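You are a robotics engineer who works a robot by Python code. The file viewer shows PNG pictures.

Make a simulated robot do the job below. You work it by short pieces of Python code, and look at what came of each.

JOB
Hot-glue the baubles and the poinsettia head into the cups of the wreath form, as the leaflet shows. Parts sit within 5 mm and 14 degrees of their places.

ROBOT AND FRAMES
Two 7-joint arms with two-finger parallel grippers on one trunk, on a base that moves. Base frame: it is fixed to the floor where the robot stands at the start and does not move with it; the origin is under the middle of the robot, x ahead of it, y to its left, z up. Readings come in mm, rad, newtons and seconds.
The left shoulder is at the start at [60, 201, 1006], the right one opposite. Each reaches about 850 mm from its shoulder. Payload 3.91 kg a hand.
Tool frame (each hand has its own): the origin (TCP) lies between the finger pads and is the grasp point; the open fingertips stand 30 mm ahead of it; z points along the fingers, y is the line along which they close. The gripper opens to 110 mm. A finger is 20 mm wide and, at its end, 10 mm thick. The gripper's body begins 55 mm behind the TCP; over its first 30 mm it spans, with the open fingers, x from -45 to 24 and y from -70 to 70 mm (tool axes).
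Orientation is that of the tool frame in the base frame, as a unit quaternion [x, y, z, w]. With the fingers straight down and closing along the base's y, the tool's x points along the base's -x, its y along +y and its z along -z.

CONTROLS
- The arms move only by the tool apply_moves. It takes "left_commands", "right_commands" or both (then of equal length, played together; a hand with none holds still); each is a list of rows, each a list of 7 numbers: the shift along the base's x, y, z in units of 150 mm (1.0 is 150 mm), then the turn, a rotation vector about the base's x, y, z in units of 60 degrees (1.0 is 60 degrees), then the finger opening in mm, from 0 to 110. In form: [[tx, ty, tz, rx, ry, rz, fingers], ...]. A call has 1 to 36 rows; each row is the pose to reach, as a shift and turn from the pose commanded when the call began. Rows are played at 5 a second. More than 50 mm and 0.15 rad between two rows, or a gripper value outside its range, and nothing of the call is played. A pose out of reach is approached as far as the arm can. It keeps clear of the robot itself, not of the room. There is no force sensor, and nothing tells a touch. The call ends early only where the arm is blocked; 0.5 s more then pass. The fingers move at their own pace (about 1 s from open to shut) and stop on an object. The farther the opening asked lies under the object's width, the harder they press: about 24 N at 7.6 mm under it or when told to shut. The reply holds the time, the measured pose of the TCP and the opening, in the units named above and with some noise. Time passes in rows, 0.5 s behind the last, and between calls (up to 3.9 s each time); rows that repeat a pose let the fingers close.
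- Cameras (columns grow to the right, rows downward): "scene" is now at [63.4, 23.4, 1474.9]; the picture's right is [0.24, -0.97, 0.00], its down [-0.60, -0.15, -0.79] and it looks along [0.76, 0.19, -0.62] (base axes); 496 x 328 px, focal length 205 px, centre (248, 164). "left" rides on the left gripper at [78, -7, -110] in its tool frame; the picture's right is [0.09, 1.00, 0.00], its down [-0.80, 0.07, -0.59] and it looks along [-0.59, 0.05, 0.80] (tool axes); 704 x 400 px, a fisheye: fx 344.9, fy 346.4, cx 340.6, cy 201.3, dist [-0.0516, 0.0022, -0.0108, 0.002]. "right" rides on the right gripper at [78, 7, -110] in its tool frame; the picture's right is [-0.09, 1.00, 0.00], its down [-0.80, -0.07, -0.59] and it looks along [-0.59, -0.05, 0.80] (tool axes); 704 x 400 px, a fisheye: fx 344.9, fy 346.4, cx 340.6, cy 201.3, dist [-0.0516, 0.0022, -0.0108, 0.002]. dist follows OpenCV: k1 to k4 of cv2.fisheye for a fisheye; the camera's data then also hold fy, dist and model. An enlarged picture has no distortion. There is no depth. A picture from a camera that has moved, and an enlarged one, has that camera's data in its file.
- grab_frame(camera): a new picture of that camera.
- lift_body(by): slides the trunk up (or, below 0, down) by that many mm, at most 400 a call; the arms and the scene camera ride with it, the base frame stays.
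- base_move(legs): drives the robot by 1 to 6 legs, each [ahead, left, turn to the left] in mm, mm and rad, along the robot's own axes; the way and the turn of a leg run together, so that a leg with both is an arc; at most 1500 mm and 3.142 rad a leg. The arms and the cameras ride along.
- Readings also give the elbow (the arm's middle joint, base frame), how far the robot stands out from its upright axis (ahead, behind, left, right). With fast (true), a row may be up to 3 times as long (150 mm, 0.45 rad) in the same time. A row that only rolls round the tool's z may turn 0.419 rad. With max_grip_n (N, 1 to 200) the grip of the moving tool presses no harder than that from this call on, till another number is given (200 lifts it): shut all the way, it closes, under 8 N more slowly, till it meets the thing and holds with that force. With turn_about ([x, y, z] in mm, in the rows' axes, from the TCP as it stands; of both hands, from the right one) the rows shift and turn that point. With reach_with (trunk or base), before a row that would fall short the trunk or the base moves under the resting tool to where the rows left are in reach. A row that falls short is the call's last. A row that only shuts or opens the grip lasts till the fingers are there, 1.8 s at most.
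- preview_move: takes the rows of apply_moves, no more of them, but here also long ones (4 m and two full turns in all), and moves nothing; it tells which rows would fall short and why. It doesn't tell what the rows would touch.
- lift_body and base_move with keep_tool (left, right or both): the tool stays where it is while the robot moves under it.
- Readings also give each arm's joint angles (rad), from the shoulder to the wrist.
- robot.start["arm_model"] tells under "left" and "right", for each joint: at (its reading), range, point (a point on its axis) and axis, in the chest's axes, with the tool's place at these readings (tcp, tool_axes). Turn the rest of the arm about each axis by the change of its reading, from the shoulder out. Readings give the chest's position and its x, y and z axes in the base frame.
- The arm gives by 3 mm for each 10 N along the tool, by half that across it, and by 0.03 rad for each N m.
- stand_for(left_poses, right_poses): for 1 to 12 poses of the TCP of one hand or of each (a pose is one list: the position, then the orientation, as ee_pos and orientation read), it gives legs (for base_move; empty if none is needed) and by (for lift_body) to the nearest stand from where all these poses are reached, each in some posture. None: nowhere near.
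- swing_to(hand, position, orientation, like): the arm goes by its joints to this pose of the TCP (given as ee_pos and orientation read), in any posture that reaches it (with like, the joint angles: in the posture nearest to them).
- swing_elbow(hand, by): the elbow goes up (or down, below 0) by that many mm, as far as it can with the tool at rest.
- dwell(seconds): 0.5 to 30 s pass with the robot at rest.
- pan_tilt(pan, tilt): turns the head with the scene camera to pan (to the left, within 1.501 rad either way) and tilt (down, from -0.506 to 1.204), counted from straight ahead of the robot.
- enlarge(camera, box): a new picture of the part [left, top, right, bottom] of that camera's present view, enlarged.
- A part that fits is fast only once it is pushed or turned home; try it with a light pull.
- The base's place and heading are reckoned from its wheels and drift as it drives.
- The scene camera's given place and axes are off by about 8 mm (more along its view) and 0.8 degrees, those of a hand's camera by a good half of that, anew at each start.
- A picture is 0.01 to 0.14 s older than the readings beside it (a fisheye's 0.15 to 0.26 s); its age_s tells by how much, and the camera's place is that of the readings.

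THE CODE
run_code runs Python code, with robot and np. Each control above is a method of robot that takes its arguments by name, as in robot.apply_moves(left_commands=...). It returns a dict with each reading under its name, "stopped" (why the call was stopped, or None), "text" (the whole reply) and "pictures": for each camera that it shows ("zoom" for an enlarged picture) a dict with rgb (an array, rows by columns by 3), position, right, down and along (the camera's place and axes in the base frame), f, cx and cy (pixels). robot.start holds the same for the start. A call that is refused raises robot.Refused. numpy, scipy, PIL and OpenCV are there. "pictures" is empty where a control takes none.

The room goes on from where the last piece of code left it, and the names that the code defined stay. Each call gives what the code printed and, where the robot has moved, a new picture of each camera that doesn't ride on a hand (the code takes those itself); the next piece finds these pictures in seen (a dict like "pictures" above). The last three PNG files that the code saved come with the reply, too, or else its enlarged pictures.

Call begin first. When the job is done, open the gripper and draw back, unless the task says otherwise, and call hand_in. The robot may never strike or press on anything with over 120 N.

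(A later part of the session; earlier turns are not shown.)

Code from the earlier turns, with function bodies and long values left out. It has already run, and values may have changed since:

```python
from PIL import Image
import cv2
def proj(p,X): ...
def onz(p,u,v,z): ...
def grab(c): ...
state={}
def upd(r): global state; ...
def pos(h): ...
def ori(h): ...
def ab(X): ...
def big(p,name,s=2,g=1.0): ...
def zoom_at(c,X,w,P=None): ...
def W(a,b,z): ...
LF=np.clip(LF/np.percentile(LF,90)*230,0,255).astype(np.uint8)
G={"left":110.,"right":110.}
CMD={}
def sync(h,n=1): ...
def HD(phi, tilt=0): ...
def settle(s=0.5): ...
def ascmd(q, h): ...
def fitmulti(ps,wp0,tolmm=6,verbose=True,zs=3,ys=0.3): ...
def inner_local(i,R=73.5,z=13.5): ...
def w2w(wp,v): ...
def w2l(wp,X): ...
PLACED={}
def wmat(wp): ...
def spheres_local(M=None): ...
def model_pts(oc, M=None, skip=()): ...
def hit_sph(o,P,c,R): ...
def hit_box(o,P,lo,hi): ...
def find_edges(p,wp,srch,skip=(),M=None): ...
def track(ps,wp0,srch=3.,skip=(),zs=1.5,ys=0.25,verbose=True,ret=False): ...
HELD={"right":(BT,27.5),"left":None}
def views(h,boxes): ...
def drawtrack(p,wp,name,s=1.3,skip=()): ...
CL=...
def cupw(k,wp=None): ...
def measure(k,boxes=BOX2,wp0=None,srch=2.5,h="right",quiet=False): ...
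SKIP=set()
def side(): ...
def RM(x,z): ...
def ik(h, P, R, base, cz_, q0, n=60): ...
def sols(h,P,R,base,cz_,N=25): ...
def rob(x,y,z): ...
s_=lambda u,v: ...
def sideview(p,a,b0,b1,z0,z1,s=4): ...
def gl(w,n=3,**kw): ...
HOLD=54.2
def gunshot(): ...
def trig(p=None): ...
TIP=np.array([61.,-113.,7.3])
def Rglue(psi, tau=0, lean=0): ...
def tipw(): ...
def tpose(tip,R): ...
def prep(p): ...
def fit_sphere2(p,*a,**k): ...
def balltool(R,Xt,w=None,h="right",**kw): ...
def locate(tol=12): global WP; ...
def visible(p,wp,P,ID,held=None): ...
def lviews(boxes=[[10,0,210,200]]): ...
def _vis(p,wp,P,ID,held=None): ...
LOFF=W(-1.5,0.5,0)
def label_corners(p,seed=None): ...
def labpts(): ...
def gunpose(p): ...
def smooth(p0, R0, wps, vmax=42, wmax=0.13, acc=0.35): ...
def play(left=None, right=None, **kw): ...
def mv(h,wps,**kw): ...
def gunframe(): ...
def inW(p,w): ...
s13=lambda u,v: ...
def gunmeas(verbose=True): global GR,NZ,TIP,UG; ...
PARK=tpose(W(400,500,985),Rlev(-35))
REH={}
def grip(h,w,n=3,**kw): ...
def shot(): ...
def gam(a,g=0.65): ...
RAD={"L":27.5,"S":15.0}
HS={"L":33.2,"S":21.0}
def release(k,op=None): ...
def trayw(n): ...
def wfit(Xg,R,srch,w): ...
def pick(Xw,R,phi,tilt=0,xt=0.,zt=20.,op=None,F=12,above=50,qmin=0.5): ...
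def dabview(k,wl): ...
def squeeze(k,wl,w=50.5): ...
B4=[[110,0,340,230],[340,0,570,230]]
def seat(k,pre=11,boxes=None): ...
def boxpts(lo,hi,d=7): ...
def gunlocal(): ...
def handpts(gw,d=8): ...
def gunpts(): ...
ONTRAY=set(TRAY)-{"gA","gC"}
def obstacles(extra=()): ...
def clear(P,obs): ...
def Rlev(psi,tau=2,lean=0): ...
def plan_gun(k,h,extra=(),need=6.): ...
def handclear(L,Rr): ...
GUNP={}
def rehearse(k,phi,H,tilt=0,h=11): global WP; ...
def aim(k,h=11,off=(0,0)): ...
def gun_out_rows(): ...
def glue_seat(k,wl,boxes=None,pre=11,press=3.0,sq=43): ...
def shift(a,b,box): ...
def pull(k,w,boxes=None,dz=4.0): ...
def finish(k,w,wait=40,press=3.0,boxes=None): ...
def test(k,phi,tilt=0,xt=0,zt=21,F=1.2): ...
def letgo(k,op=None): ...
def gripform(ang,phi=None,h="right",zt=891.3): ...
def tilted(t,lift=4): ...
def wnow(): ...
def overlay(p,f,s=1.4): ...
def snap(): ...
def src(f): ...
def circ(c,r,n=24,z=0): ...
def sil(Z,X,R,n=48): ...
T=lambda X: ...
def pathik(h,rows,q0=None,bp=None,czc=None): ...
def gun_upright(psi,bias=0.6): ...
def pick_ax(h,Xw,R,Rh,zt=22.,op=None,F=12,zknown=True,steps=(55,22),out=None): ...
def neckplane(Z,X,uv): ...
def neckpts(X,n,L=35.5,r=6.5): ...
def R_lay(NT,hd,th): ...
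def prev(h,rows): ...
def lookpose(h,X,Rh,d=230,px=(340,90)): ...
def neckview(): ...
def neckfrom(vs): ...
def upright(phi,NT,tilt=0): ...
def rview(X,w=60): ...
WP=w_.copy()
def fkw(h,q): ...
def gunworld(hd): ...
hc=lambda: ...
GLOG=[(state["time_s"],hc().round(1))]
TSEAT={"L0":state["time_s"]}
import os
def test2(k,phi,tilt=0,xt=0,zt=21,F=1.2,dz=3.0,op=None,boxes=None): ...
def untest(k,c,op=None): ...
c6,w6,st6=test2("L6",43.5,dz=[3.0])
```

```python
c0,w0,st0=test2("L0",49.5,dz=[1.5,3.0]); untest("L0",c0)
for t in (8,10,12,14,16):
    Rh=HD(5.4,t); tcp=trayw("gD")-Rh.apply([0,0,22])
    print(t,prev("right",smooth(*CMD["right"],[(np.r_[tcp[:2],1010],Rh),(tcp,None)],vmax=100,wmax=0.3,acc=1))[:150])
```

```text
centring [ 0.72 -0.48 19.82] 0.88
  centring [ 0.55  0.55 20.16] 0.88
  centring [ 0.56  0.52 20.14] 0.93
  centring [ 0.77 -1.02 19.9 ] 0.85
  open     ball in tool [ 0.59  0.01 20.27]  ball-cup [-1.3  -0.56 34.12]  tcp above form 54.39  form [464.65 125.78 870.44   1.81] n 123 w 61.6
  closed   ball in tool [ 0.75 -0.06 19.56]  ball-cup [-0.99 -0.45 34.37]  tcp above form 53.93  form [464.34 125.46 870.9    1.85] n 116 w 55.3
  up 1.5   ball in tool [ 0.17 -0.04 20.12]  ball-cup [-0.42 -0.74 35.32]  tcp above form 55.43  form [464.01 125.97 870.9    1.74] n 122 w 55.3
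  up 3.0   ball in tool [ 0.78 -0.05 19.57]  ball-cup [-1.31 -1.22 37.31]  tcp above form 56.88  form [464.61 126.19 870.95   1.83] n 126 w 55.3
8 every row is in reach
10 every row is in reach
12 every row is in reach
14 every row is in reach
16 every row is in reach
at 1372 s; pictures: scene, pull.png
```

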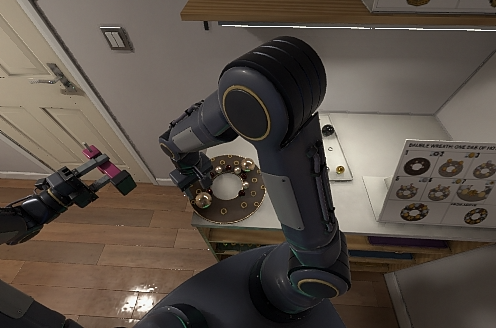

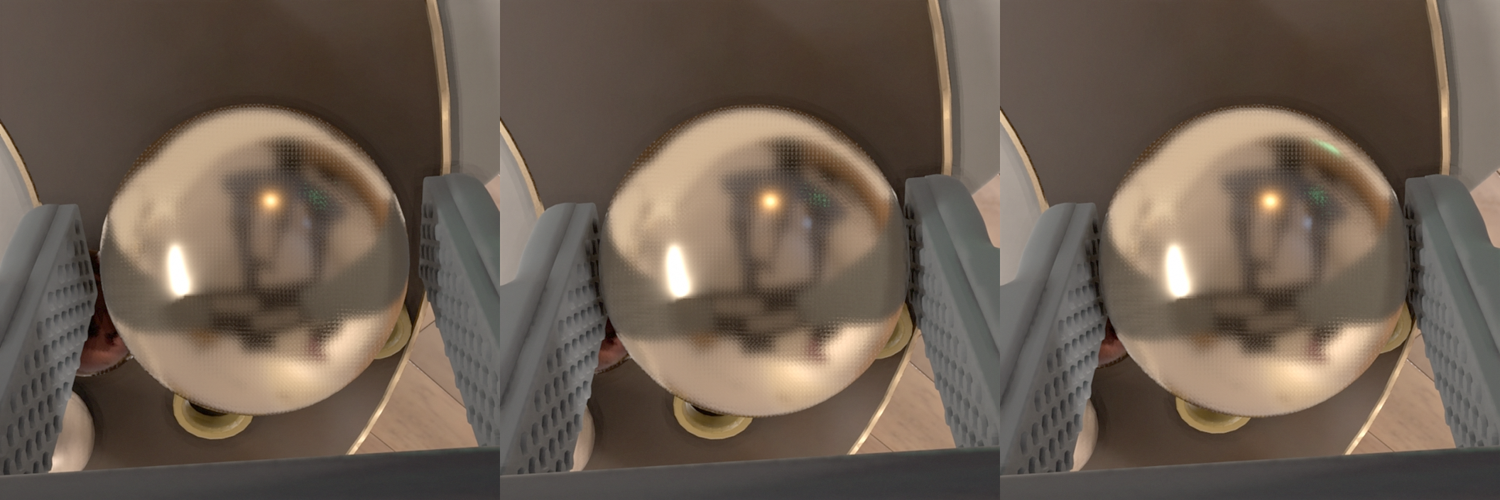

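```python
WP[:]=[464.3,126.0,870.3,1.82]
a=pick(trayw("gD")+W(-3,1.5,0),27.5,5.4,tilt=10,zt=22); ONTRAY.discard("gD"); Image.fromarray(a).save("r.png")
rehearse("L3",43.5,33.2,tilt=10)
OFF=(-2.3,-1.8)
p,wl=aim("L3",h=9,off=OFF); print(hc())
drawtrack(p,wl,"l.png")
```

```text
hover [821.483 -52.137 899.411] [820.991 -52.157 900.3  ] 0.97
 at [821.755 -52.685 900.127] [-0.582 -0.542  0.099] 0.9
 held [-0.717 -0.086 22.306] 0.99 55.0 55.0
 in hand [-0.764 -0.128 22.356] 0.99
  part-cup [  0.567  -0.365 118.819] wp [463.712 126.397 869.288   1.799] n 394 frac 0.93 rms 0.87
 gun plan (-40, 0, 12, np.float64(7.0))
 gun tip [  85.741 -104.878    2.792] rot [ 2.9  0.2 10.5] res 0.76 w 55.6
 tip-cup [-3.383 -0.218 37.365] wl [464.76  127.822 869.63    1.559] 221 0.77 1.34
 tip-cup [ 0.645 -0.233  9.066] wl [464.099 128.056 869.558   1.649] 167 0.83 1.49
[-0.606 -3.14   8.524]
at 1397 s; pictures: scene, r.png, l.png
```

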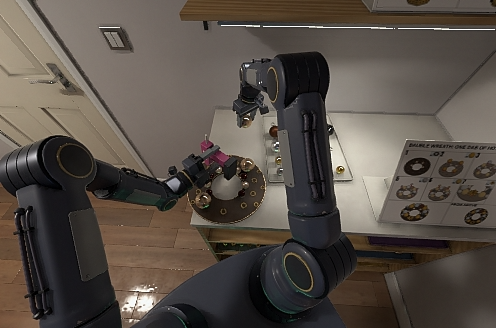

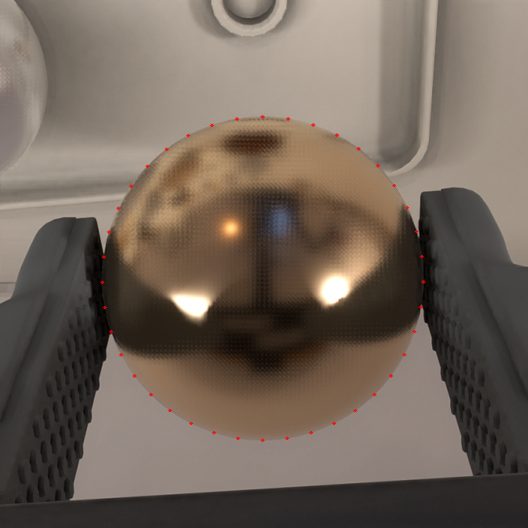

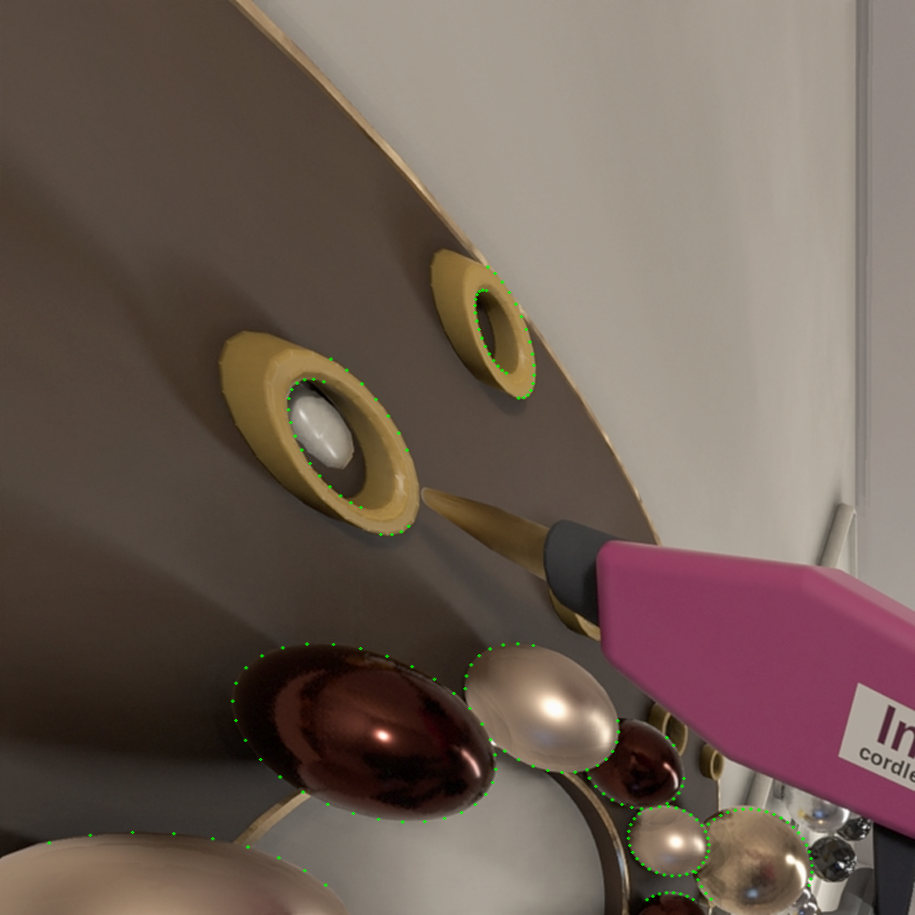

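```python
e,w=glue_seat("L3",wl,press=1.5,sq=50.5); a=release("L3"); Image.fromarray(a).save("r.png"); TSEAT["L3"]=state["time_s"]
gunmeas(); print(hc()); GLOG.append((state["time_s"],hc().round(1)))
for i in range(3): settle(30)
c0,w0,st0=test2("L3",-43.5,dz=[1.5,3.0]); untest("L3",c0)
```

```text
rows 11 11 hand clearance 113
  part-cup [-0.145  0.336 43.171] wp [463.858 125.962 870.301   1.834] n 318 frac 0.95 rms 0.74
  part-cup [ 0.08   0.185 33.58 ] wp [463.798 125.854 868.434   1.805] n 316 frac 0.95 rms 0.59
 squeeze w 53.1 1.0 s; seated 4.8 s after its end lag [-0.98   0.842  1.59 ] gun w 55.7
track [463.928 125.97  869.917   1.855] n 359/391 rms 0.85
 placed L3 free [ 0.202  0.451 34.678] at seat z [ 0.758  0.9   33.2  ] 0.88
 gun tip [  80.298 -109.095    3.167] rot [2.6 0.4 6.6] res 0.80 w 55.7
[ 1.183 -1.628  8.738]
  centring [ 1.74  0.56 20.62] 0.97
  centring [ 1.77  0.42 20.69] 0.92
  centring [ 1.99 -0.06 20.03] 0.96
  open     ball in tool [ 2.02 -0.07 19.95]  ball-cup [ 0.54  2.01 33.84]  tcp above form 53.80  form [463.85 127.78 870.92   1.9 ] n 216 w 61.6
  closed   ball in tool [ 2.09 -0.02 20.75]  ball-cup [ 0.58  1.99 33.88]  tcp above form 54.63  form [463.71 128.09 870.09   1.83] n 213 w 55.4
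  up 1.5   ball in tool [ 2.08 -0.06 20.87]  ball-cup [ 0.5   2.01 34.33]  tcp above form 55.19  form [463.93 127.83 871.03   1.98] n 218 w 55.4
  up 3.0   ball in tool [ 2.09 -0.08 20.93]  ball-cup [ 0.46  2.   34.71]  tcp above form 55.63  form [463.78 127.99 872.09   1.85] n 223 w 55.4
at 1519 s; pictures: scene, dab.png, r.png, pull.png
```

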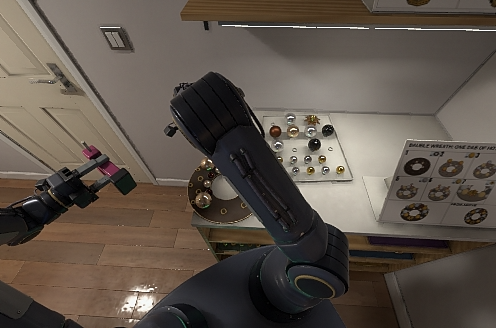

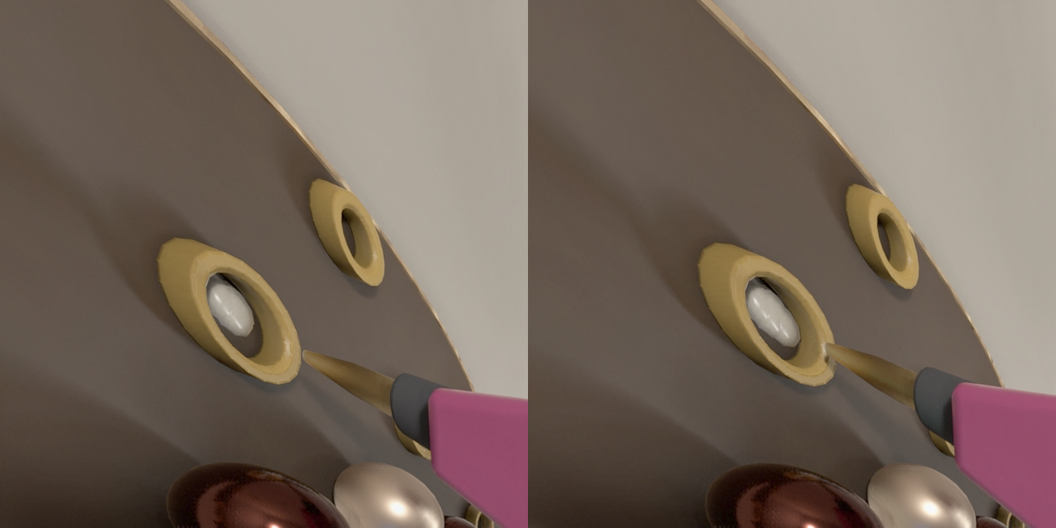

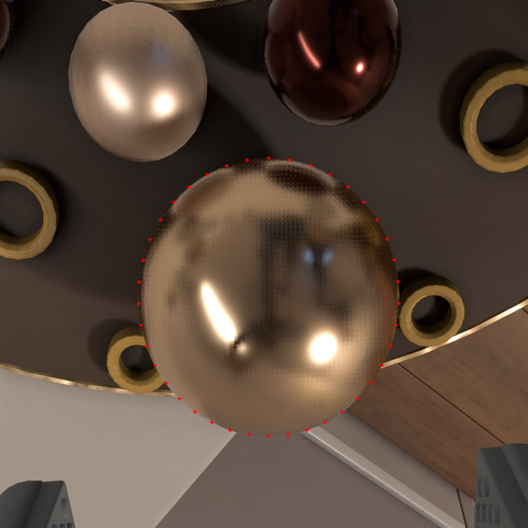

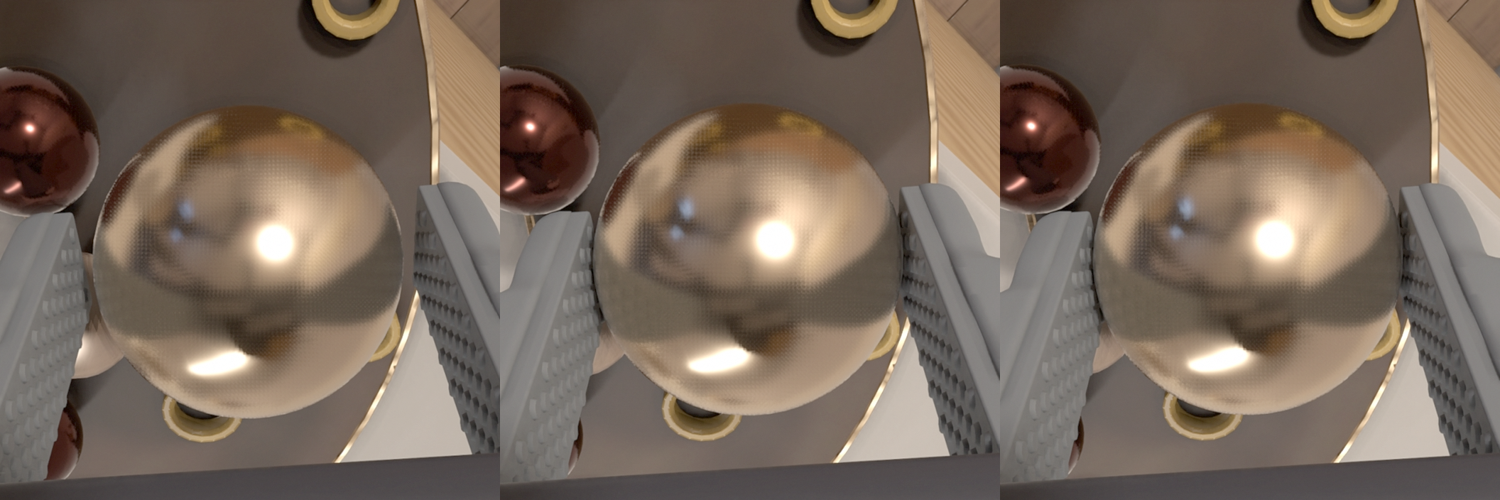

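```python
WP[:]=[464.0,126.3,870.3,1.85]
Xw=w2w(WP,PLACED["L0"][0]); PLACED.pop("L0")
a=pick(Xw,27.5,49.5,zt=21,op=63); Image.fromarray(a).save("r.png")
rehearse("L0",49.5,33.2)
p,wl=aim("L0",h=9,off=OFF); print(hc())
e,w=glue_seat("L0",wl,press=1.5,sq=50.5); a=release("L0"); Image.fromarray(a).save("r.png"); TSEAT["L0"]=state["time_s"]
gunmeas(); print(hc()); GLOG.append((state["time_s"],hc().round(1)))
```

```text
hover [378.127 195.416 902.953] [377.967 195.253 903.5  ] 0.81
 at [377.016 194.443 903.913] [0.988 0.227 0.   ] 0.91
 held [ 1.451 -0.066 20.46 ] 0.97 54.7 54.7
 in hand [ 1.419 -0.078 20.508] 0.97
  part-cup [ -0.058  -0.332 120.104] wp [464.074 126.571 869.395   1.86 ] n 381 frac 0.89 rms 1.18
 gun plan (-40, 0, 0, np.float64(11.1))
 gun tip [  80.766 -108.888    4.411] rot [2.3 0.1 6.8] res 0.82 w 55.7
 tip-cup [-1.568 -1.002 37.101] wl [464.805 126.75  869.938   1.644] 329 0.81 1.63
 tip-cup [ 0.055 -0.039  8.867] wl [464.803 126.907 870.098   1.688] 290 0.78 1.7
[ 1.269 -1.656  8.973]
 rows 11 11 hand clearance 39
  part-cup [ 0.711  0.261 42.716] wp [463.449 126.496 870.877   1.95 ] n 151 frac 0.93 rms 0.88
  part-cup [-0.53  -0.185 33.782] wp [464.022 126.666 868.795   1.931] n 114 frac 0.91 rms 0.87
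 squeeze w 53.2 0.9 s; seated 5.0 s after its end lag [-1.178  1.035  1.72 ] gun w 55.5
track [464.563 126.849 870.426   2.009] n 461/503 rms 1.08
 placed L0 free [-0.057  0.825 32.83 ] at seat z [-0.148  0.737 33.2  ] 0.75
 gun tip [  82.036 -108.243    3.701] rot [2.6 0.6 7.4] res 0.80 w 55.5
[ 1.452 -1.889  9.566]
at 1550 s; pictures: scene, dab.png, r.png
```

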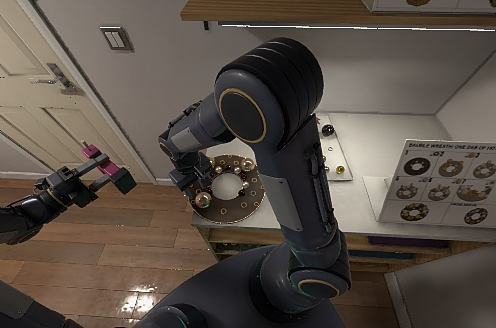

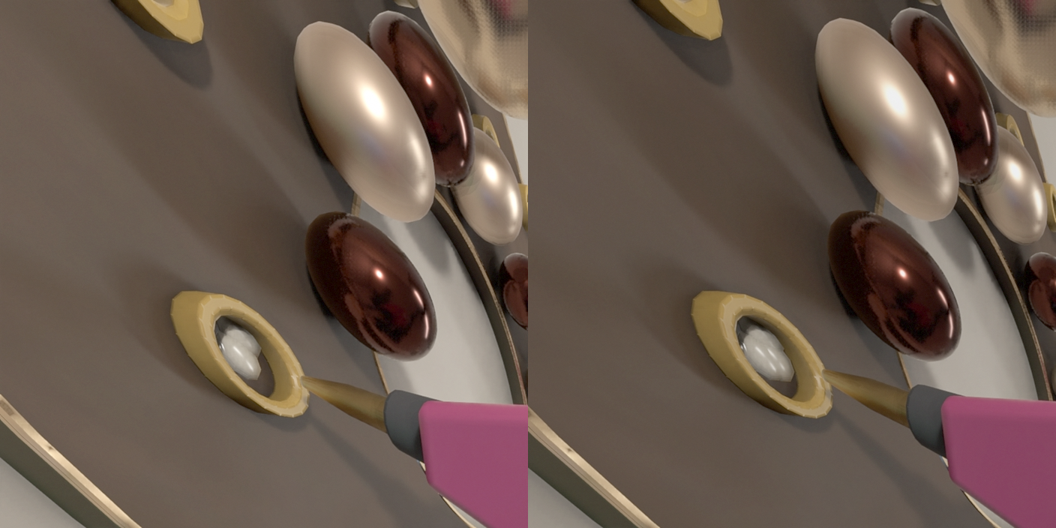

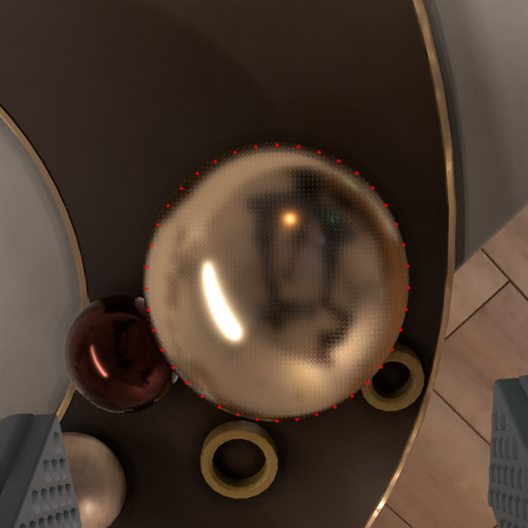

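```python
WP[:]=[464.3,126.7,870.3,1.95]
for i in range(3): settle(30)
c0,w0,st0=test2("L0",49.5,dz=[1.5,3.0]); untest("L0",c0)
```

```text
centring [ 0.26 -0.36 21.01] 0.86
  centring [ 1.02 -0.48 20.41] 0.86
  centring [ 0.99 -0.47 20.43] 0.91
  centring [ 0.92  0.51 20.64] 0.85
  open     ball in tool [ 0.86  0.53 20.67]  ball-cup [-0.52 -0.05 33.89]  tcp above form 54.55  form [463.98 126.99 869.89   1.87] n 128 w 61.7
  closed   ball in tool [ 1.44  0.   20.6 ]  ball-cup [-0.45 -0.01 33.88]  tcp above form 54.48  form [464.07 126.44 869.95   1.96] n 112 w 55.3
  up 1.5   ball in tool [ 0.87 -0.04 21.29]  ball-cup [-0.15  0.33 33.4 ]  tcp above form 54.69  form [464.21 126.46 871.24   1.92] n 116 w 55.2
  up 3.0   ball in tool [ 1.44 -0.06 20.83]  ball-cup [-0.51 -0.01 34.77]  tcp above form 55.60  form [464.33 126.52 871.83   2.04] n 115 w 55.0
at 1662 s; pictures: scene, pull.png
```

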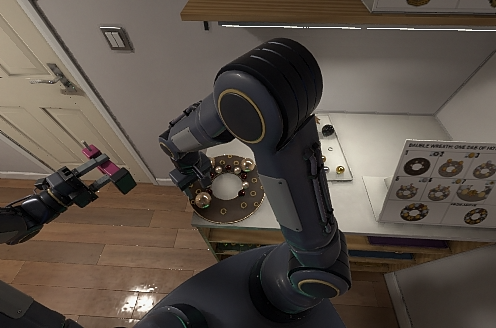

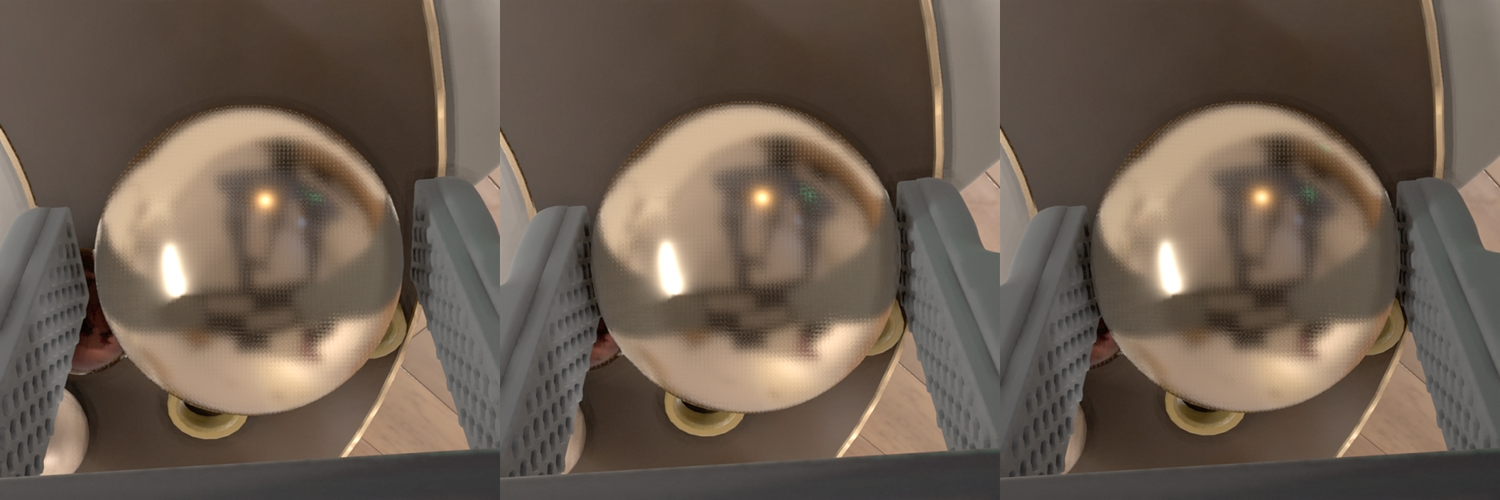

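```python
TOFF=W(-4,1.5,0)
def dopart(n,k,phi,tilt=0,zt=21,press=1.5,**kw):
    global WP
    R=RAD[k[0]]
    a1=pick(trayw(n)+TOFF,R,5.4,tilt=tilt,zt=zt,**kw); ONTRAY.discard(n)
    rehearse(k,phi,HS[k[0]],tilt=tilt)
    p,wl=aim(k,h=9,off=OFF); print(hc())
    e,w=glue_seat(k,wl,press=press,sq=50.5); a=release(k); Image.fromarray(a).save("r.png"); TSEAT[k]=state["time_s"]; WP=np.r_[w[:2],870.3,w[3]]
    gunmeas(); print(hc()); GLOG.append((state["time_s"],hc().round(1)))
def dotest(k,phi,wait=90,**kw):
    global WP
    while state["time_s"]-TSEAT[k]<wait-6: settle(min(30,max(1,wait-(state["time_s"]-TSEAT[k]))))
    c0,w0,_=test2(k,phi,dz=[1.5,3.0],**kw); untest(k,c0,kw.get("op")); WP=np.r_[w0[:2],870.3,w0[3]]
dopart("gC","L9",-49.5)
```

```text
hover [ 747.4   -141.508  898.999] [ 746.87 -141.52  900.3 ] 0.95
 at [ 746.922 -141.321  900.66 ] [-0.394  0.166 -0.002] 0.96
 held [ 0.003 -0.123 21.892] 0.95 55.0 55.0
 in hand [-0.134 -0.043 21.947] 0.97
  part-cup [  0.774  -1.995 117.718] wp [463.887 128.377 870.335   1.8  ] n 351 frac 0.95 rms 1.12
 gun plan (-40, 0, 0, np.float64(11.0))
 gun tip [  83.535 -107.255    3.719] rot [2.  2.  8.2] res 0.80 w 55.5
 tip-cup [-1.467  1.624 37.667] wl [464.82  127.635 870.222   1.516] 201 0.87 1.39
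LAG left [-1.224  0.547 17.525]
 tip-cup [ 1.043 -0.248  6.728] wl [463.711 127.756 872.402   1.418] 43 0.23 1.68
LAG left [-2.323  1.329 19.253]
 tip-cup [-3.441 -0.25  11.499] wl [467.163 127.994 869.883   1.542] 46 0.26 1.42
LAG left [-1.855  0.123 17.853]
 tip-cup [ 2.51  -1.183  6.461] wl [464.607 129.367 872.507   1.539] 45 0.25 1.71
LAG left [-0.87   0.234 17.313]
 tip-cup [-2.092  0.643 10.416] wl [466.427 129.015 871.105   1.604] 42 0.23 1.62
LAG left [-2.463  0.847 18.73 ]
 tip-cup [-0.234  0.116  8.924] wl [467.045 128.519 871.185   1.467] 38 0.21 1.84
[ 1.539 -2.026 10.255]
 rows 14 11 hand clearance 22
Traceback (most recent call last):
  File "code158", line 14, in <module>
    dopart("gC","L9",-49.5)
    ~~~~~~^^^^^^^^^^^^^^^^^
  File "code158", line 8, in dopart
    e,w=glue_seat(k,wl,press=press,sq=50.5); a=release(k); Image.fromarray(a).save("r.png"); TSEAT[k]=state["time_s"]; WP=np.r_[w[:2],870.3,w[3]]
        ~~~~~~~~~^^^^^^^^^^^^^^^^^^^^^^^^^^
  File "code93", line 37, in glue_seat
    c=handclear([l[:2] for l in L],Rr); print(" rows",len(L),len(Rr),"hand clearance %.0f"%c); assert c>25
                                                                                                      ^^^^
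AssertionError
at 1690 s; pictures: scene, 1881_zoom.png, 1884_zoom.png, 1887_zoom.png
```

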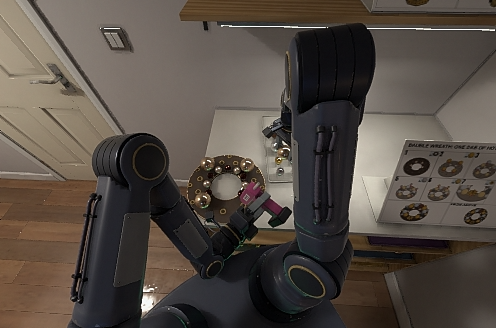

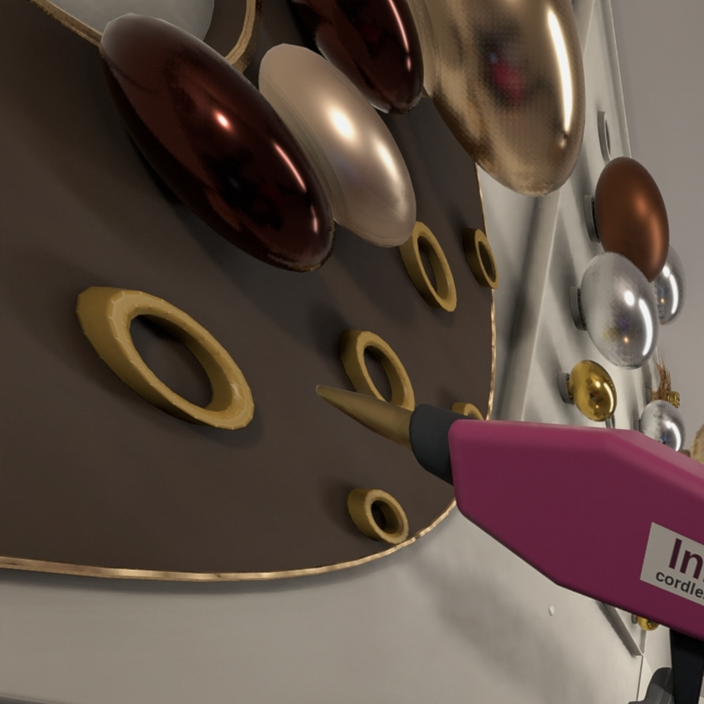

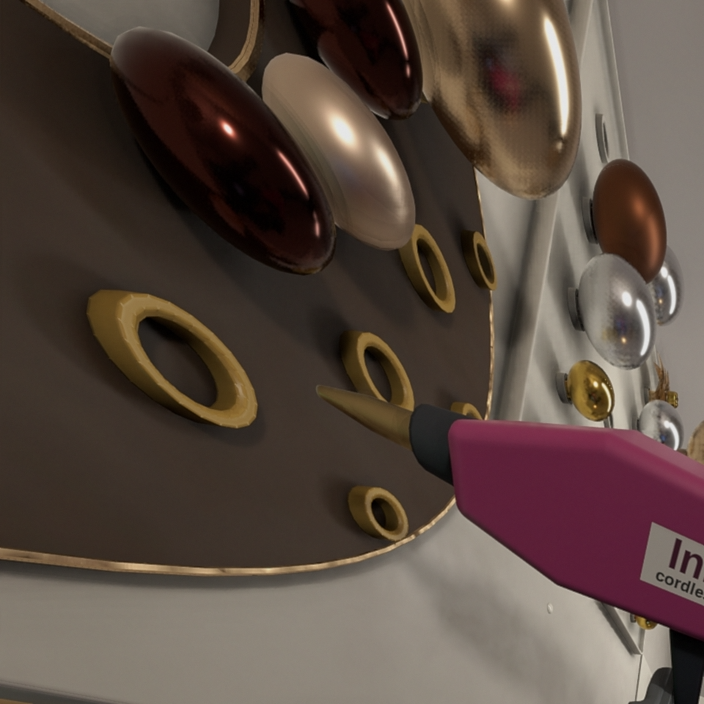

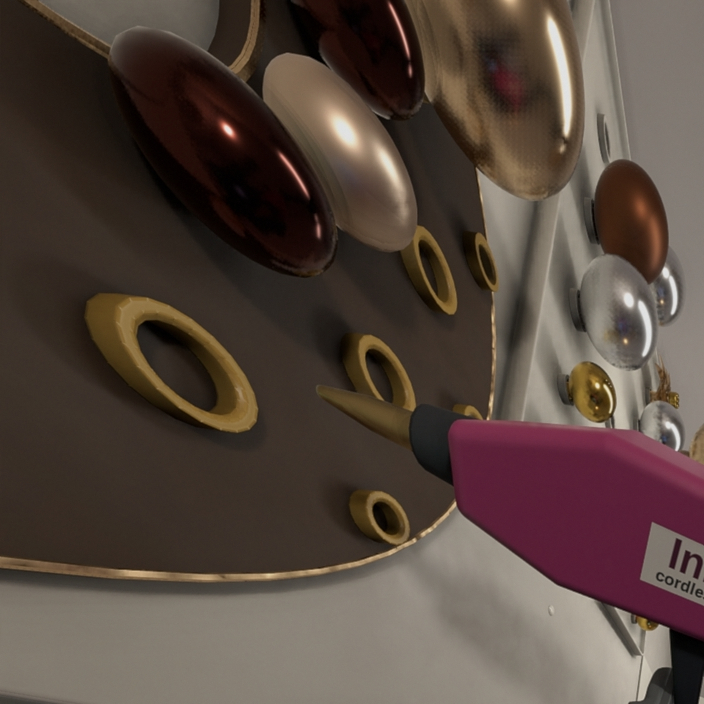

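```python
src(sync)
mv("left",[(CMD["left"][0]+[0,0,70],None)],vmax=25); settle(); print(ab(pos("left")-CMD["left"][0]),(ori("left")*CMD["left"][1].inv()).magnitude())
```

```text
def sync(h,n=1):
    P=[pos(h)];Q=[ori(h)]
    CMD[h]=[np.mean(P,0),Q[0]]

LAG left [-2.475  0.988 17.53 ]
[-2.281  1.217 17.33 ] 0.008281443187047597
at 1691 s; pictures: scene
```

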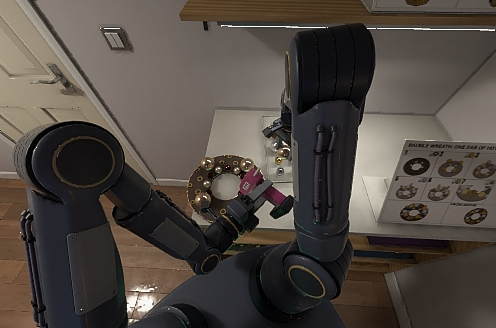

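```python
CMD["left"][0]=CMD["left"][0]+W(-1.5,0.3,17.8)
_play=play
def play(left=None,right=None,**kw):
    T={h:list(v) for h,v in (("left",left),("right",right)) if v}; n=max(len(v) for v in T.values())
    for v in T.values(): v+=[v[-1]]*(n-len(v))
    for i in range(0,n,36):
        a={}
        for h,v in T.items():
            p0,R0=CMD[h]; rows=[]
            for w in v[i:i+36]:
                if len(w)>2: G[h]=w[2]
                rows.append([float(x) for x in list((w[0]-p0)/150)+list((w[1]*R0.inv()).as_rotvec()/(np.pi/3))+[G[h]]])
            a[h+"_commands"]=rows
        r=upd(robot.apply_moves(**a,**kw)); LAST[0]=r
        if r.get("stopped") or "short" in r["text"]:
            settle()
            for h in T: sync(h)
            raise RuntimeError("stopped: "+str(r.get("stopped"))+" "+" ".join(l for l in r["text"].split("\n") if "short" in l or "block" in l)[:600])
        for h,v in T.items(): w=v[min(i+35,n-1)]; CMD[h]=[np.array(w[0]),w[1]]
    for h in T:
        e=pos(h)-CMD[h][0]
        if np.linalg.norm(e)>4: print("LAG",h,ab(e))
        if np.linalg.norm(e)>11: raise RuntimeError("big lag")
LAST=[None]
def gun_in_rows(k,psi,tau,lean,h,off=(0,0),**kw):
    R=Rlev(psi,tau,lean); tg=cupw(k)+LOFF+W(off[0],off[1],0)
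    return smooth(*CMD["left"],[tpose(np.r_[tipw()[:2],max(955,tipw()[2])],CMD["left"][1]),tpose(np.r_[tg[:2],955],R),tpose(tg+[0,0,h],R)],**kw)
def plan_gun(k,h,extra=(),need=6.,verbose=False):
    obs=obstacles(extra); Pg=gunpts(); tg=cupw(k)+[0,0,h]; out=[]
    for psi in (-40,-30,-50,-20,-60,-70):
        for tau in (0,3,6,9,12,15):
            for lean in (0,4,8,12,16,20):
                P_,R_=tpose(tg,Rlev(psi,tau,lean)); c=clear(R_.apply(Pg)+P_,obs)
                out.append((min(c,need)*10-tau*0.8-lean*0.3-abs(psi+40)*0.15,psi,tau,lean,round(float(c),1)))
    out.sort(reverse=True); bad=set()
    for o in out[:120]:
        if (o[1],o[2]) in bad: continue
        t=prev("left",gun_in_rows(k,*o[1:4],h-7,vmax=90,wmax=0.25,acc=1))
        if verbose: print(o,t[:120])
        if t.startswith("every"): return o[1:]
        bad.add((o[1],o[2]))
    raise RuntimeError("no gun pose")
mv("left",[PARK],vmax=36,wmax=0.06,acc=0.25); settle(); gunmeas(); print(ab(pos("left")-CMD["left"][0]))
print(plan_gun("L9",9,verbose=True))
```

```text
gun tip [  84.527 -106.467    3.338] rot [1.4 3.8 8.7] res 0.81 w 55.5
[-0.611 -0.043  1.058]
(60.0, -40, 0, 0, 9.0) left hand would fall short: row 6 (row 6: the arm would meet the robot's body; short by 25.0 mm and 0.0 rad; the last po
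(58.5, -30, 0, 0, 9.0) left hand would fall short: row 7 (row 7: the arm would meet the robot's body; short by 25.0 mm and 0.0 rad; the last po
(58.5, -50, 0, 0, 9.0) left hand would fall short: row 6 (row 6: the arm would meet the robot's body; short by 5.0 mm and 0.0 rad; the last pos
(57.6, -40, 3, 0, 9.0) left hand would fall short: row 6 (row 6: the arm would meet the robot's body; short by 14.0 mm and 0.0 rad; the last po
(57.0, -20, 0, 0, 9.0) left hand would fall short: row 7 (row 7: the arm would meet the robot's body; short by 43.0 mm and 0.0 rad; the last po
(57.0, -60, 0, 0, 9.0) every row is in reach
(-60, 0, 0, 9.0)
at 1696 s; pictures: scene, 1894_zoom.png
```

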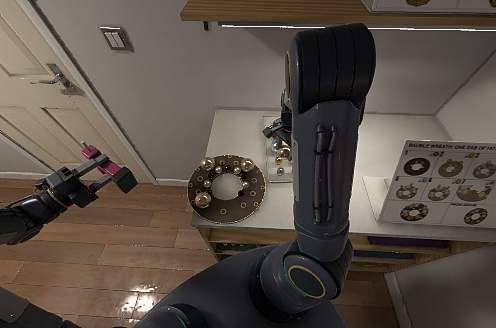

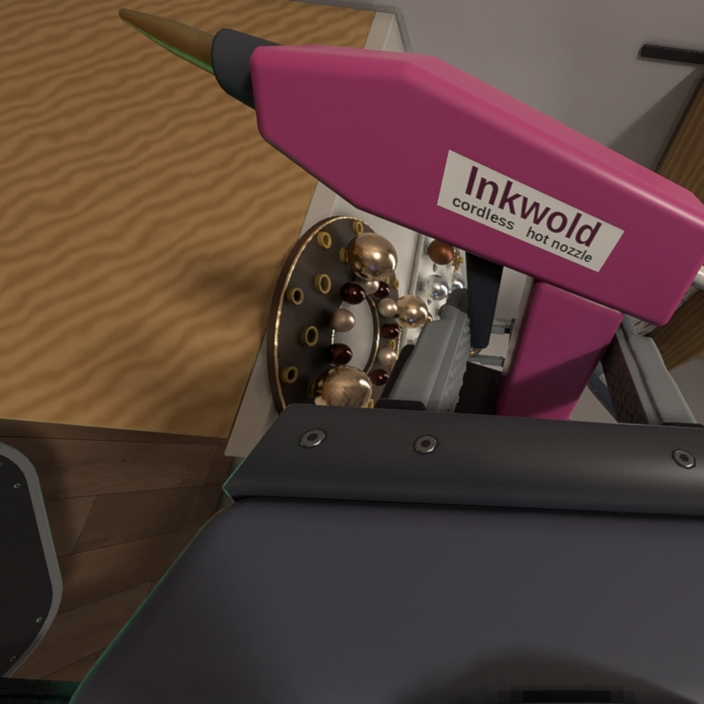

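```python
def offv(psi,s=1.7): a=np.radians(psi+90); return (-1.2-s*np.cos(a),-0.5-s*np.sin(a))
def dabsee(Z,k,wl):
    c=cupw(k,wl); r=5.0 if k[0]=="S" else 7.2; a=Z["rgb"].astype(np.float32); m=np.zeros(a.shape[:2],np.uint8)
    cv2.fillPoly(m,[np.round(np.array([proj(Z,x) for x in circ(c+[0,0,2.3],r+1.5,32)])).astype(np.int32)],1)
    a=cv2.GaussianBlur(a,(0,0),1.5); s=(a[...,2]+3)/(a[...,0]+3); bl=(m>0)&(s>0.80)&(a[...,2]>DABT[0])
    bl=cv2.morphologyEx(bl.astype(np.uint8),cv2.MORPH_OPEN,np.ones((5,5),np.uint8))>0; fr=bl.sum()/max(m.sum(),1)
    if not bl.any(): return 0.,None
    v,u=np.argwhere(bl).mean(0); return fr,ab(onz(Z,u,v,c[2]-0.8)-c)[:2].round(1)
DABT=[62]
def glue_seat(k,wl,boxes=None,pre=11,press=1.5,sq=50.5):
    global DABZ
    boxes=boxes or B4; r=REH[k]; H=r["H"]; L=gun_out_rows()
    for dl in range(3,12):
        Rr=[tuple(CMD["right"])]*dl+smooth(*CMD["right"],[(r["hov"],r["R"]),(np.r_[r["hov"][:2],r["z"]+pre],None)],vmax=47,acc=0.4)
        c=handclear([l[:2] for l in L],Rr)
        if c>32: break
    print(" rows",len(L),len(Rr),"hand clearance %.0f"%c); assert c>32
    P=lviews([None])[0]; u,v=proj(P,cupw(k,wl)); l,t=int(np.clip(u-32,0,640)),int(np.clip(v-35,0,330)); box=[l,t,l+70,t+70]; d0=lviews([box])[0]; f0=dabsee(d0,k,wl)
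    t0=state["time_s"]; w1=grip("left",sq,2); t1=state["time_s"]; d1=lviews([box])[0]; f1=dabsee(d1,k,wl); DABZ=(d0,d1,k,wl)
    Image.fromarray(np.hstack([gam(d0["rgb"]),gam(d1["rgb"])])).resize((1056,528)).save("dab.png"); print(" dab seen",f0,f1,"w",w1)
    if f1[0]-f0[0]<0.04 and not FORCE[0]:
        grip("left",HOLD,1); raise RuntimeError("no dab seen")
    play(left=L,right=Rr)
    for it in range(3):
        settle(); e,w,ps,st=measure(k,boxes)
        if st[0]<25 or np.hypot(*e[:2])>5: raise RuntimeError("lost track")
        if np.hypot(*e[:2])<(1.6 if k[0]!="S" else 1.2) or it==2: break
        mv("right",[(CMD["right"][0]-np.r_[e[:2],0],None)])
    c=CMD["right"][0]; d=np.r_[e[:2]*0.9,0]; zs=c[2]-(e[2]-H); Rh=CMD["right"][1]
    play(right=[(np.r_[(c-d)[:2],zs+z],Rh) for z in (8.5,5,1,-press)]); t2=state["time_s"]; settle()
    e,w,ps,st=measure(k,boxes,wp0=np.r_[w[:2],w[2]-press,w[3]]); print(" squeeze %.1f s; seated %.1f s after its end"%(t1-t0,t2-t1),"lag",ab(pos("right")-CMD["right"][0]),"gun w",state["left_grip_width"])
    return e,w
FORCE=[True]
def aim(k,h=9,off=None):
    psi,tau,lean,_=GUNP[k]; off=offv(psi) if off is None else off
    rows=gun_in_rows(k,psi,tau,lean,h+28,off,wmax=0.07,acc=0.25); off=W(off[0],off[1],0)
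    c=handclear(rows,[tuple(CMD["right"])]); assert c>25,c
    play(left=rows); settle(); gunmeas()
    for it in range(6):
        ps=lviews([[20,0,190,170]]); wl,obs,fr,n,rms=track(ps,np.r_[WP[:3]+ab(LOFF),WP[3]-0.25],srch=4,zs=2,ret=True,verbose=False,skip=SKIP)
        e=CMD["left"][0]+ps[0]["Rm"].apply(TIP)-cupw(k,wl)-off; print(" tip-cup",ab(e),"wl",wl,n,round(fr,2),round(rms,2))
        if n<30 or fr<0.4 or np.hypot(*e[:2])>9: drawtrack(ps[0],wl,"err.png"); raise RuntimeError("aim lost")
        if np.hypot(*e[:2])<0.9 and abs(e[2]-h)<2: break
        mv("left",[(CMD["left"][0]-e+[0,0,h],None)],vmax=12); settle()
    return ps[0],wl
def gluepart(k,press=1.5):
    global WP
    p,wl=aim(k,h=9)
    e,w=glue_seat(k,wl,press=press); a=release(k); Image.fromarray(a).save("r.png"); TSEAT[k]=state["time_s"]; WP=np.r_[w[:2],870.3,w[3]]
    gunmeas(); print(hc()); GLOG.append((state["time_s"],hc().round(1)))
def dopart(n,k,phi,tilt=0,zt=21,press=1.5,**kw):
    pick(trayw(n)+TOFF,RAD[k[0]],5.4,tilt=tilt,zt=zt,**kw); ONTRAY.discard(n)
    rehearse(k,phi,HS[k[0]],tilt=tilt); gluepart(k,press)
rehearse("L9",-49.5,33.2); gluepart("L9")
```

```text
in hand [-0.091 -0.011 21.87 ] 0.98
  part-cup [ -0.031  -0.759 116.853] wp [463.727 129.341 871.277   1.944] n 343 frac 0.93 rms 1.06
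 gun plan (-50, 0, 0, 11.0)
 gun tip [  85.891 -105.753    2.402] rot [1.3 4.9 9.4] res 0.73 w 55.5
 tip-cup [-1.701  3.997 37.702] wl [464.324 127.006 870.017   1.465] 194 0.94 1.17
 tip-cup [ 0.642  0.379 11.341] wl [463.537 126.772 867.666   1.559] 144 0.9 1.24
LAG left [0.732 1.694 4.976]
 tip-cup [ 2.01  -0.899 10.364] wl [461.45  127.788 866.318   1.624] 87 0.55 1.47
LAG left [4.034 0.618 5.541]
 tip-cup [ 1.73  -3.553  8.123] wl [459.569 131.292 867.078   1.659] 45 0.28 1.94
Traceback (most recent call last):
  File "code161", line 54, in <module>
    rehearse("L9",-49.5,33.2); gluepart("L9")
                               ~~~~~~~~^^^^^^
  File "code161", line 48, in gluepart
    p,wl=aim(k,h=9)
         ~~~^^^^^^^
  File "code161", line 42, in aim
    if n<30 or fr<0.4 or np.hypot(*e[:2])>9: drawtrack(ps[0],wl,"err.png"); raise RuntimeError("aim lost")
                                                                            ^^^^^^^^^^^^^^^^^^^^^^^^^^^^^^
RuntimeError: aim lost
at 1709 s; pictures: scene, err.png
```

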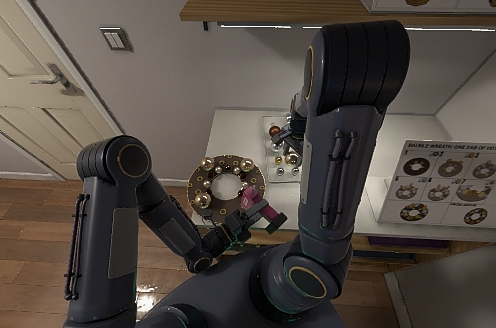

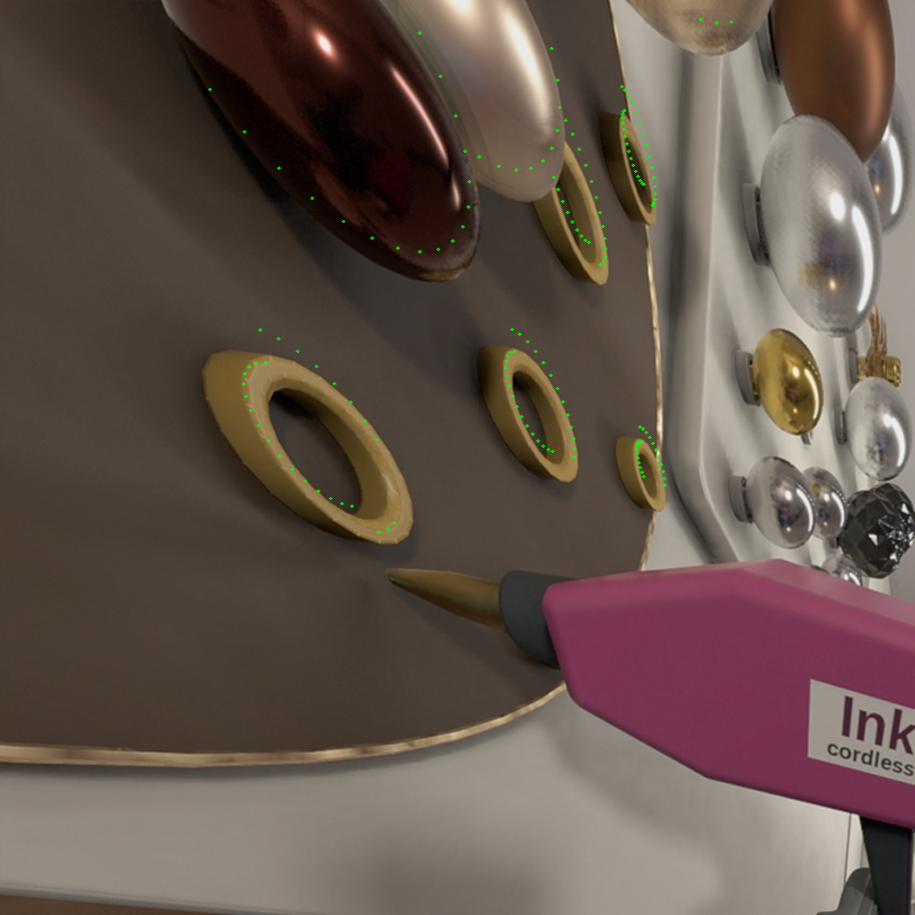

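```python
print(LAST[0]["text"][:700]); p=gunmeas(); print(hc(), "tip",ab(pos("left")+ori("left").apply(TIP)),"cup",ab(cupw("L9")))
psn=grab("scene"); z=zoom_at("scene",pos("left")+W(-20,60,-20),130,psn); big(z,"s.png",1.9,0.6); big(p,"l.png",1,0.7); big(grab("left"),"r.png",2,0.7)
```

```text
time_s: 1708.5
left_ee_pos: [240.4, 203.1, 986.9]
left_orientation: [0.539, 0.459, 0.455, 0.54]
left_grip_width: 55.6
left_joint angles: [-0.517, 1.312, 0.101, 2.286, -0.73, -1.482, -2.033]
left_elbow: [32.2, 376.3, 1269.0]
right_ee_pos: [468.8, 251.4, 1009.8]
right_orientation: [0.079, 0.997, -0.001, 0.001]
right_grip_width: 55.0
right_joint angles: [-0.454, 0.45, -1.07, 1.953, 0.129, 0.777, 0.77]
right_elbow: [287.0, 123.9, 1439.3]
left joints allow a turn about the tool's z of: [1.222, -0.349]
trunk travel left (down, up): [-574.0, 16.0]
robot x, y, heading: [-10.2, 24.5, 1.23]
stands out: [432.0, 287.0, 295.0, 429.0]
chest position: [-6.7, 26.4, 1130.2]
chest axes: [[0.334, 0.9426, -0.00
 gun tip [  72.897 -115.276    3.683] rot [1.9 3.4 0.6] res 0.75 w 55.6
[ 5.595 -0.168 11.412] tip [372.084  43.521 871.135] cup [382.525  55.137 870.3  ]
at 1709 s; pictures: s.png, l.png, r.png
```

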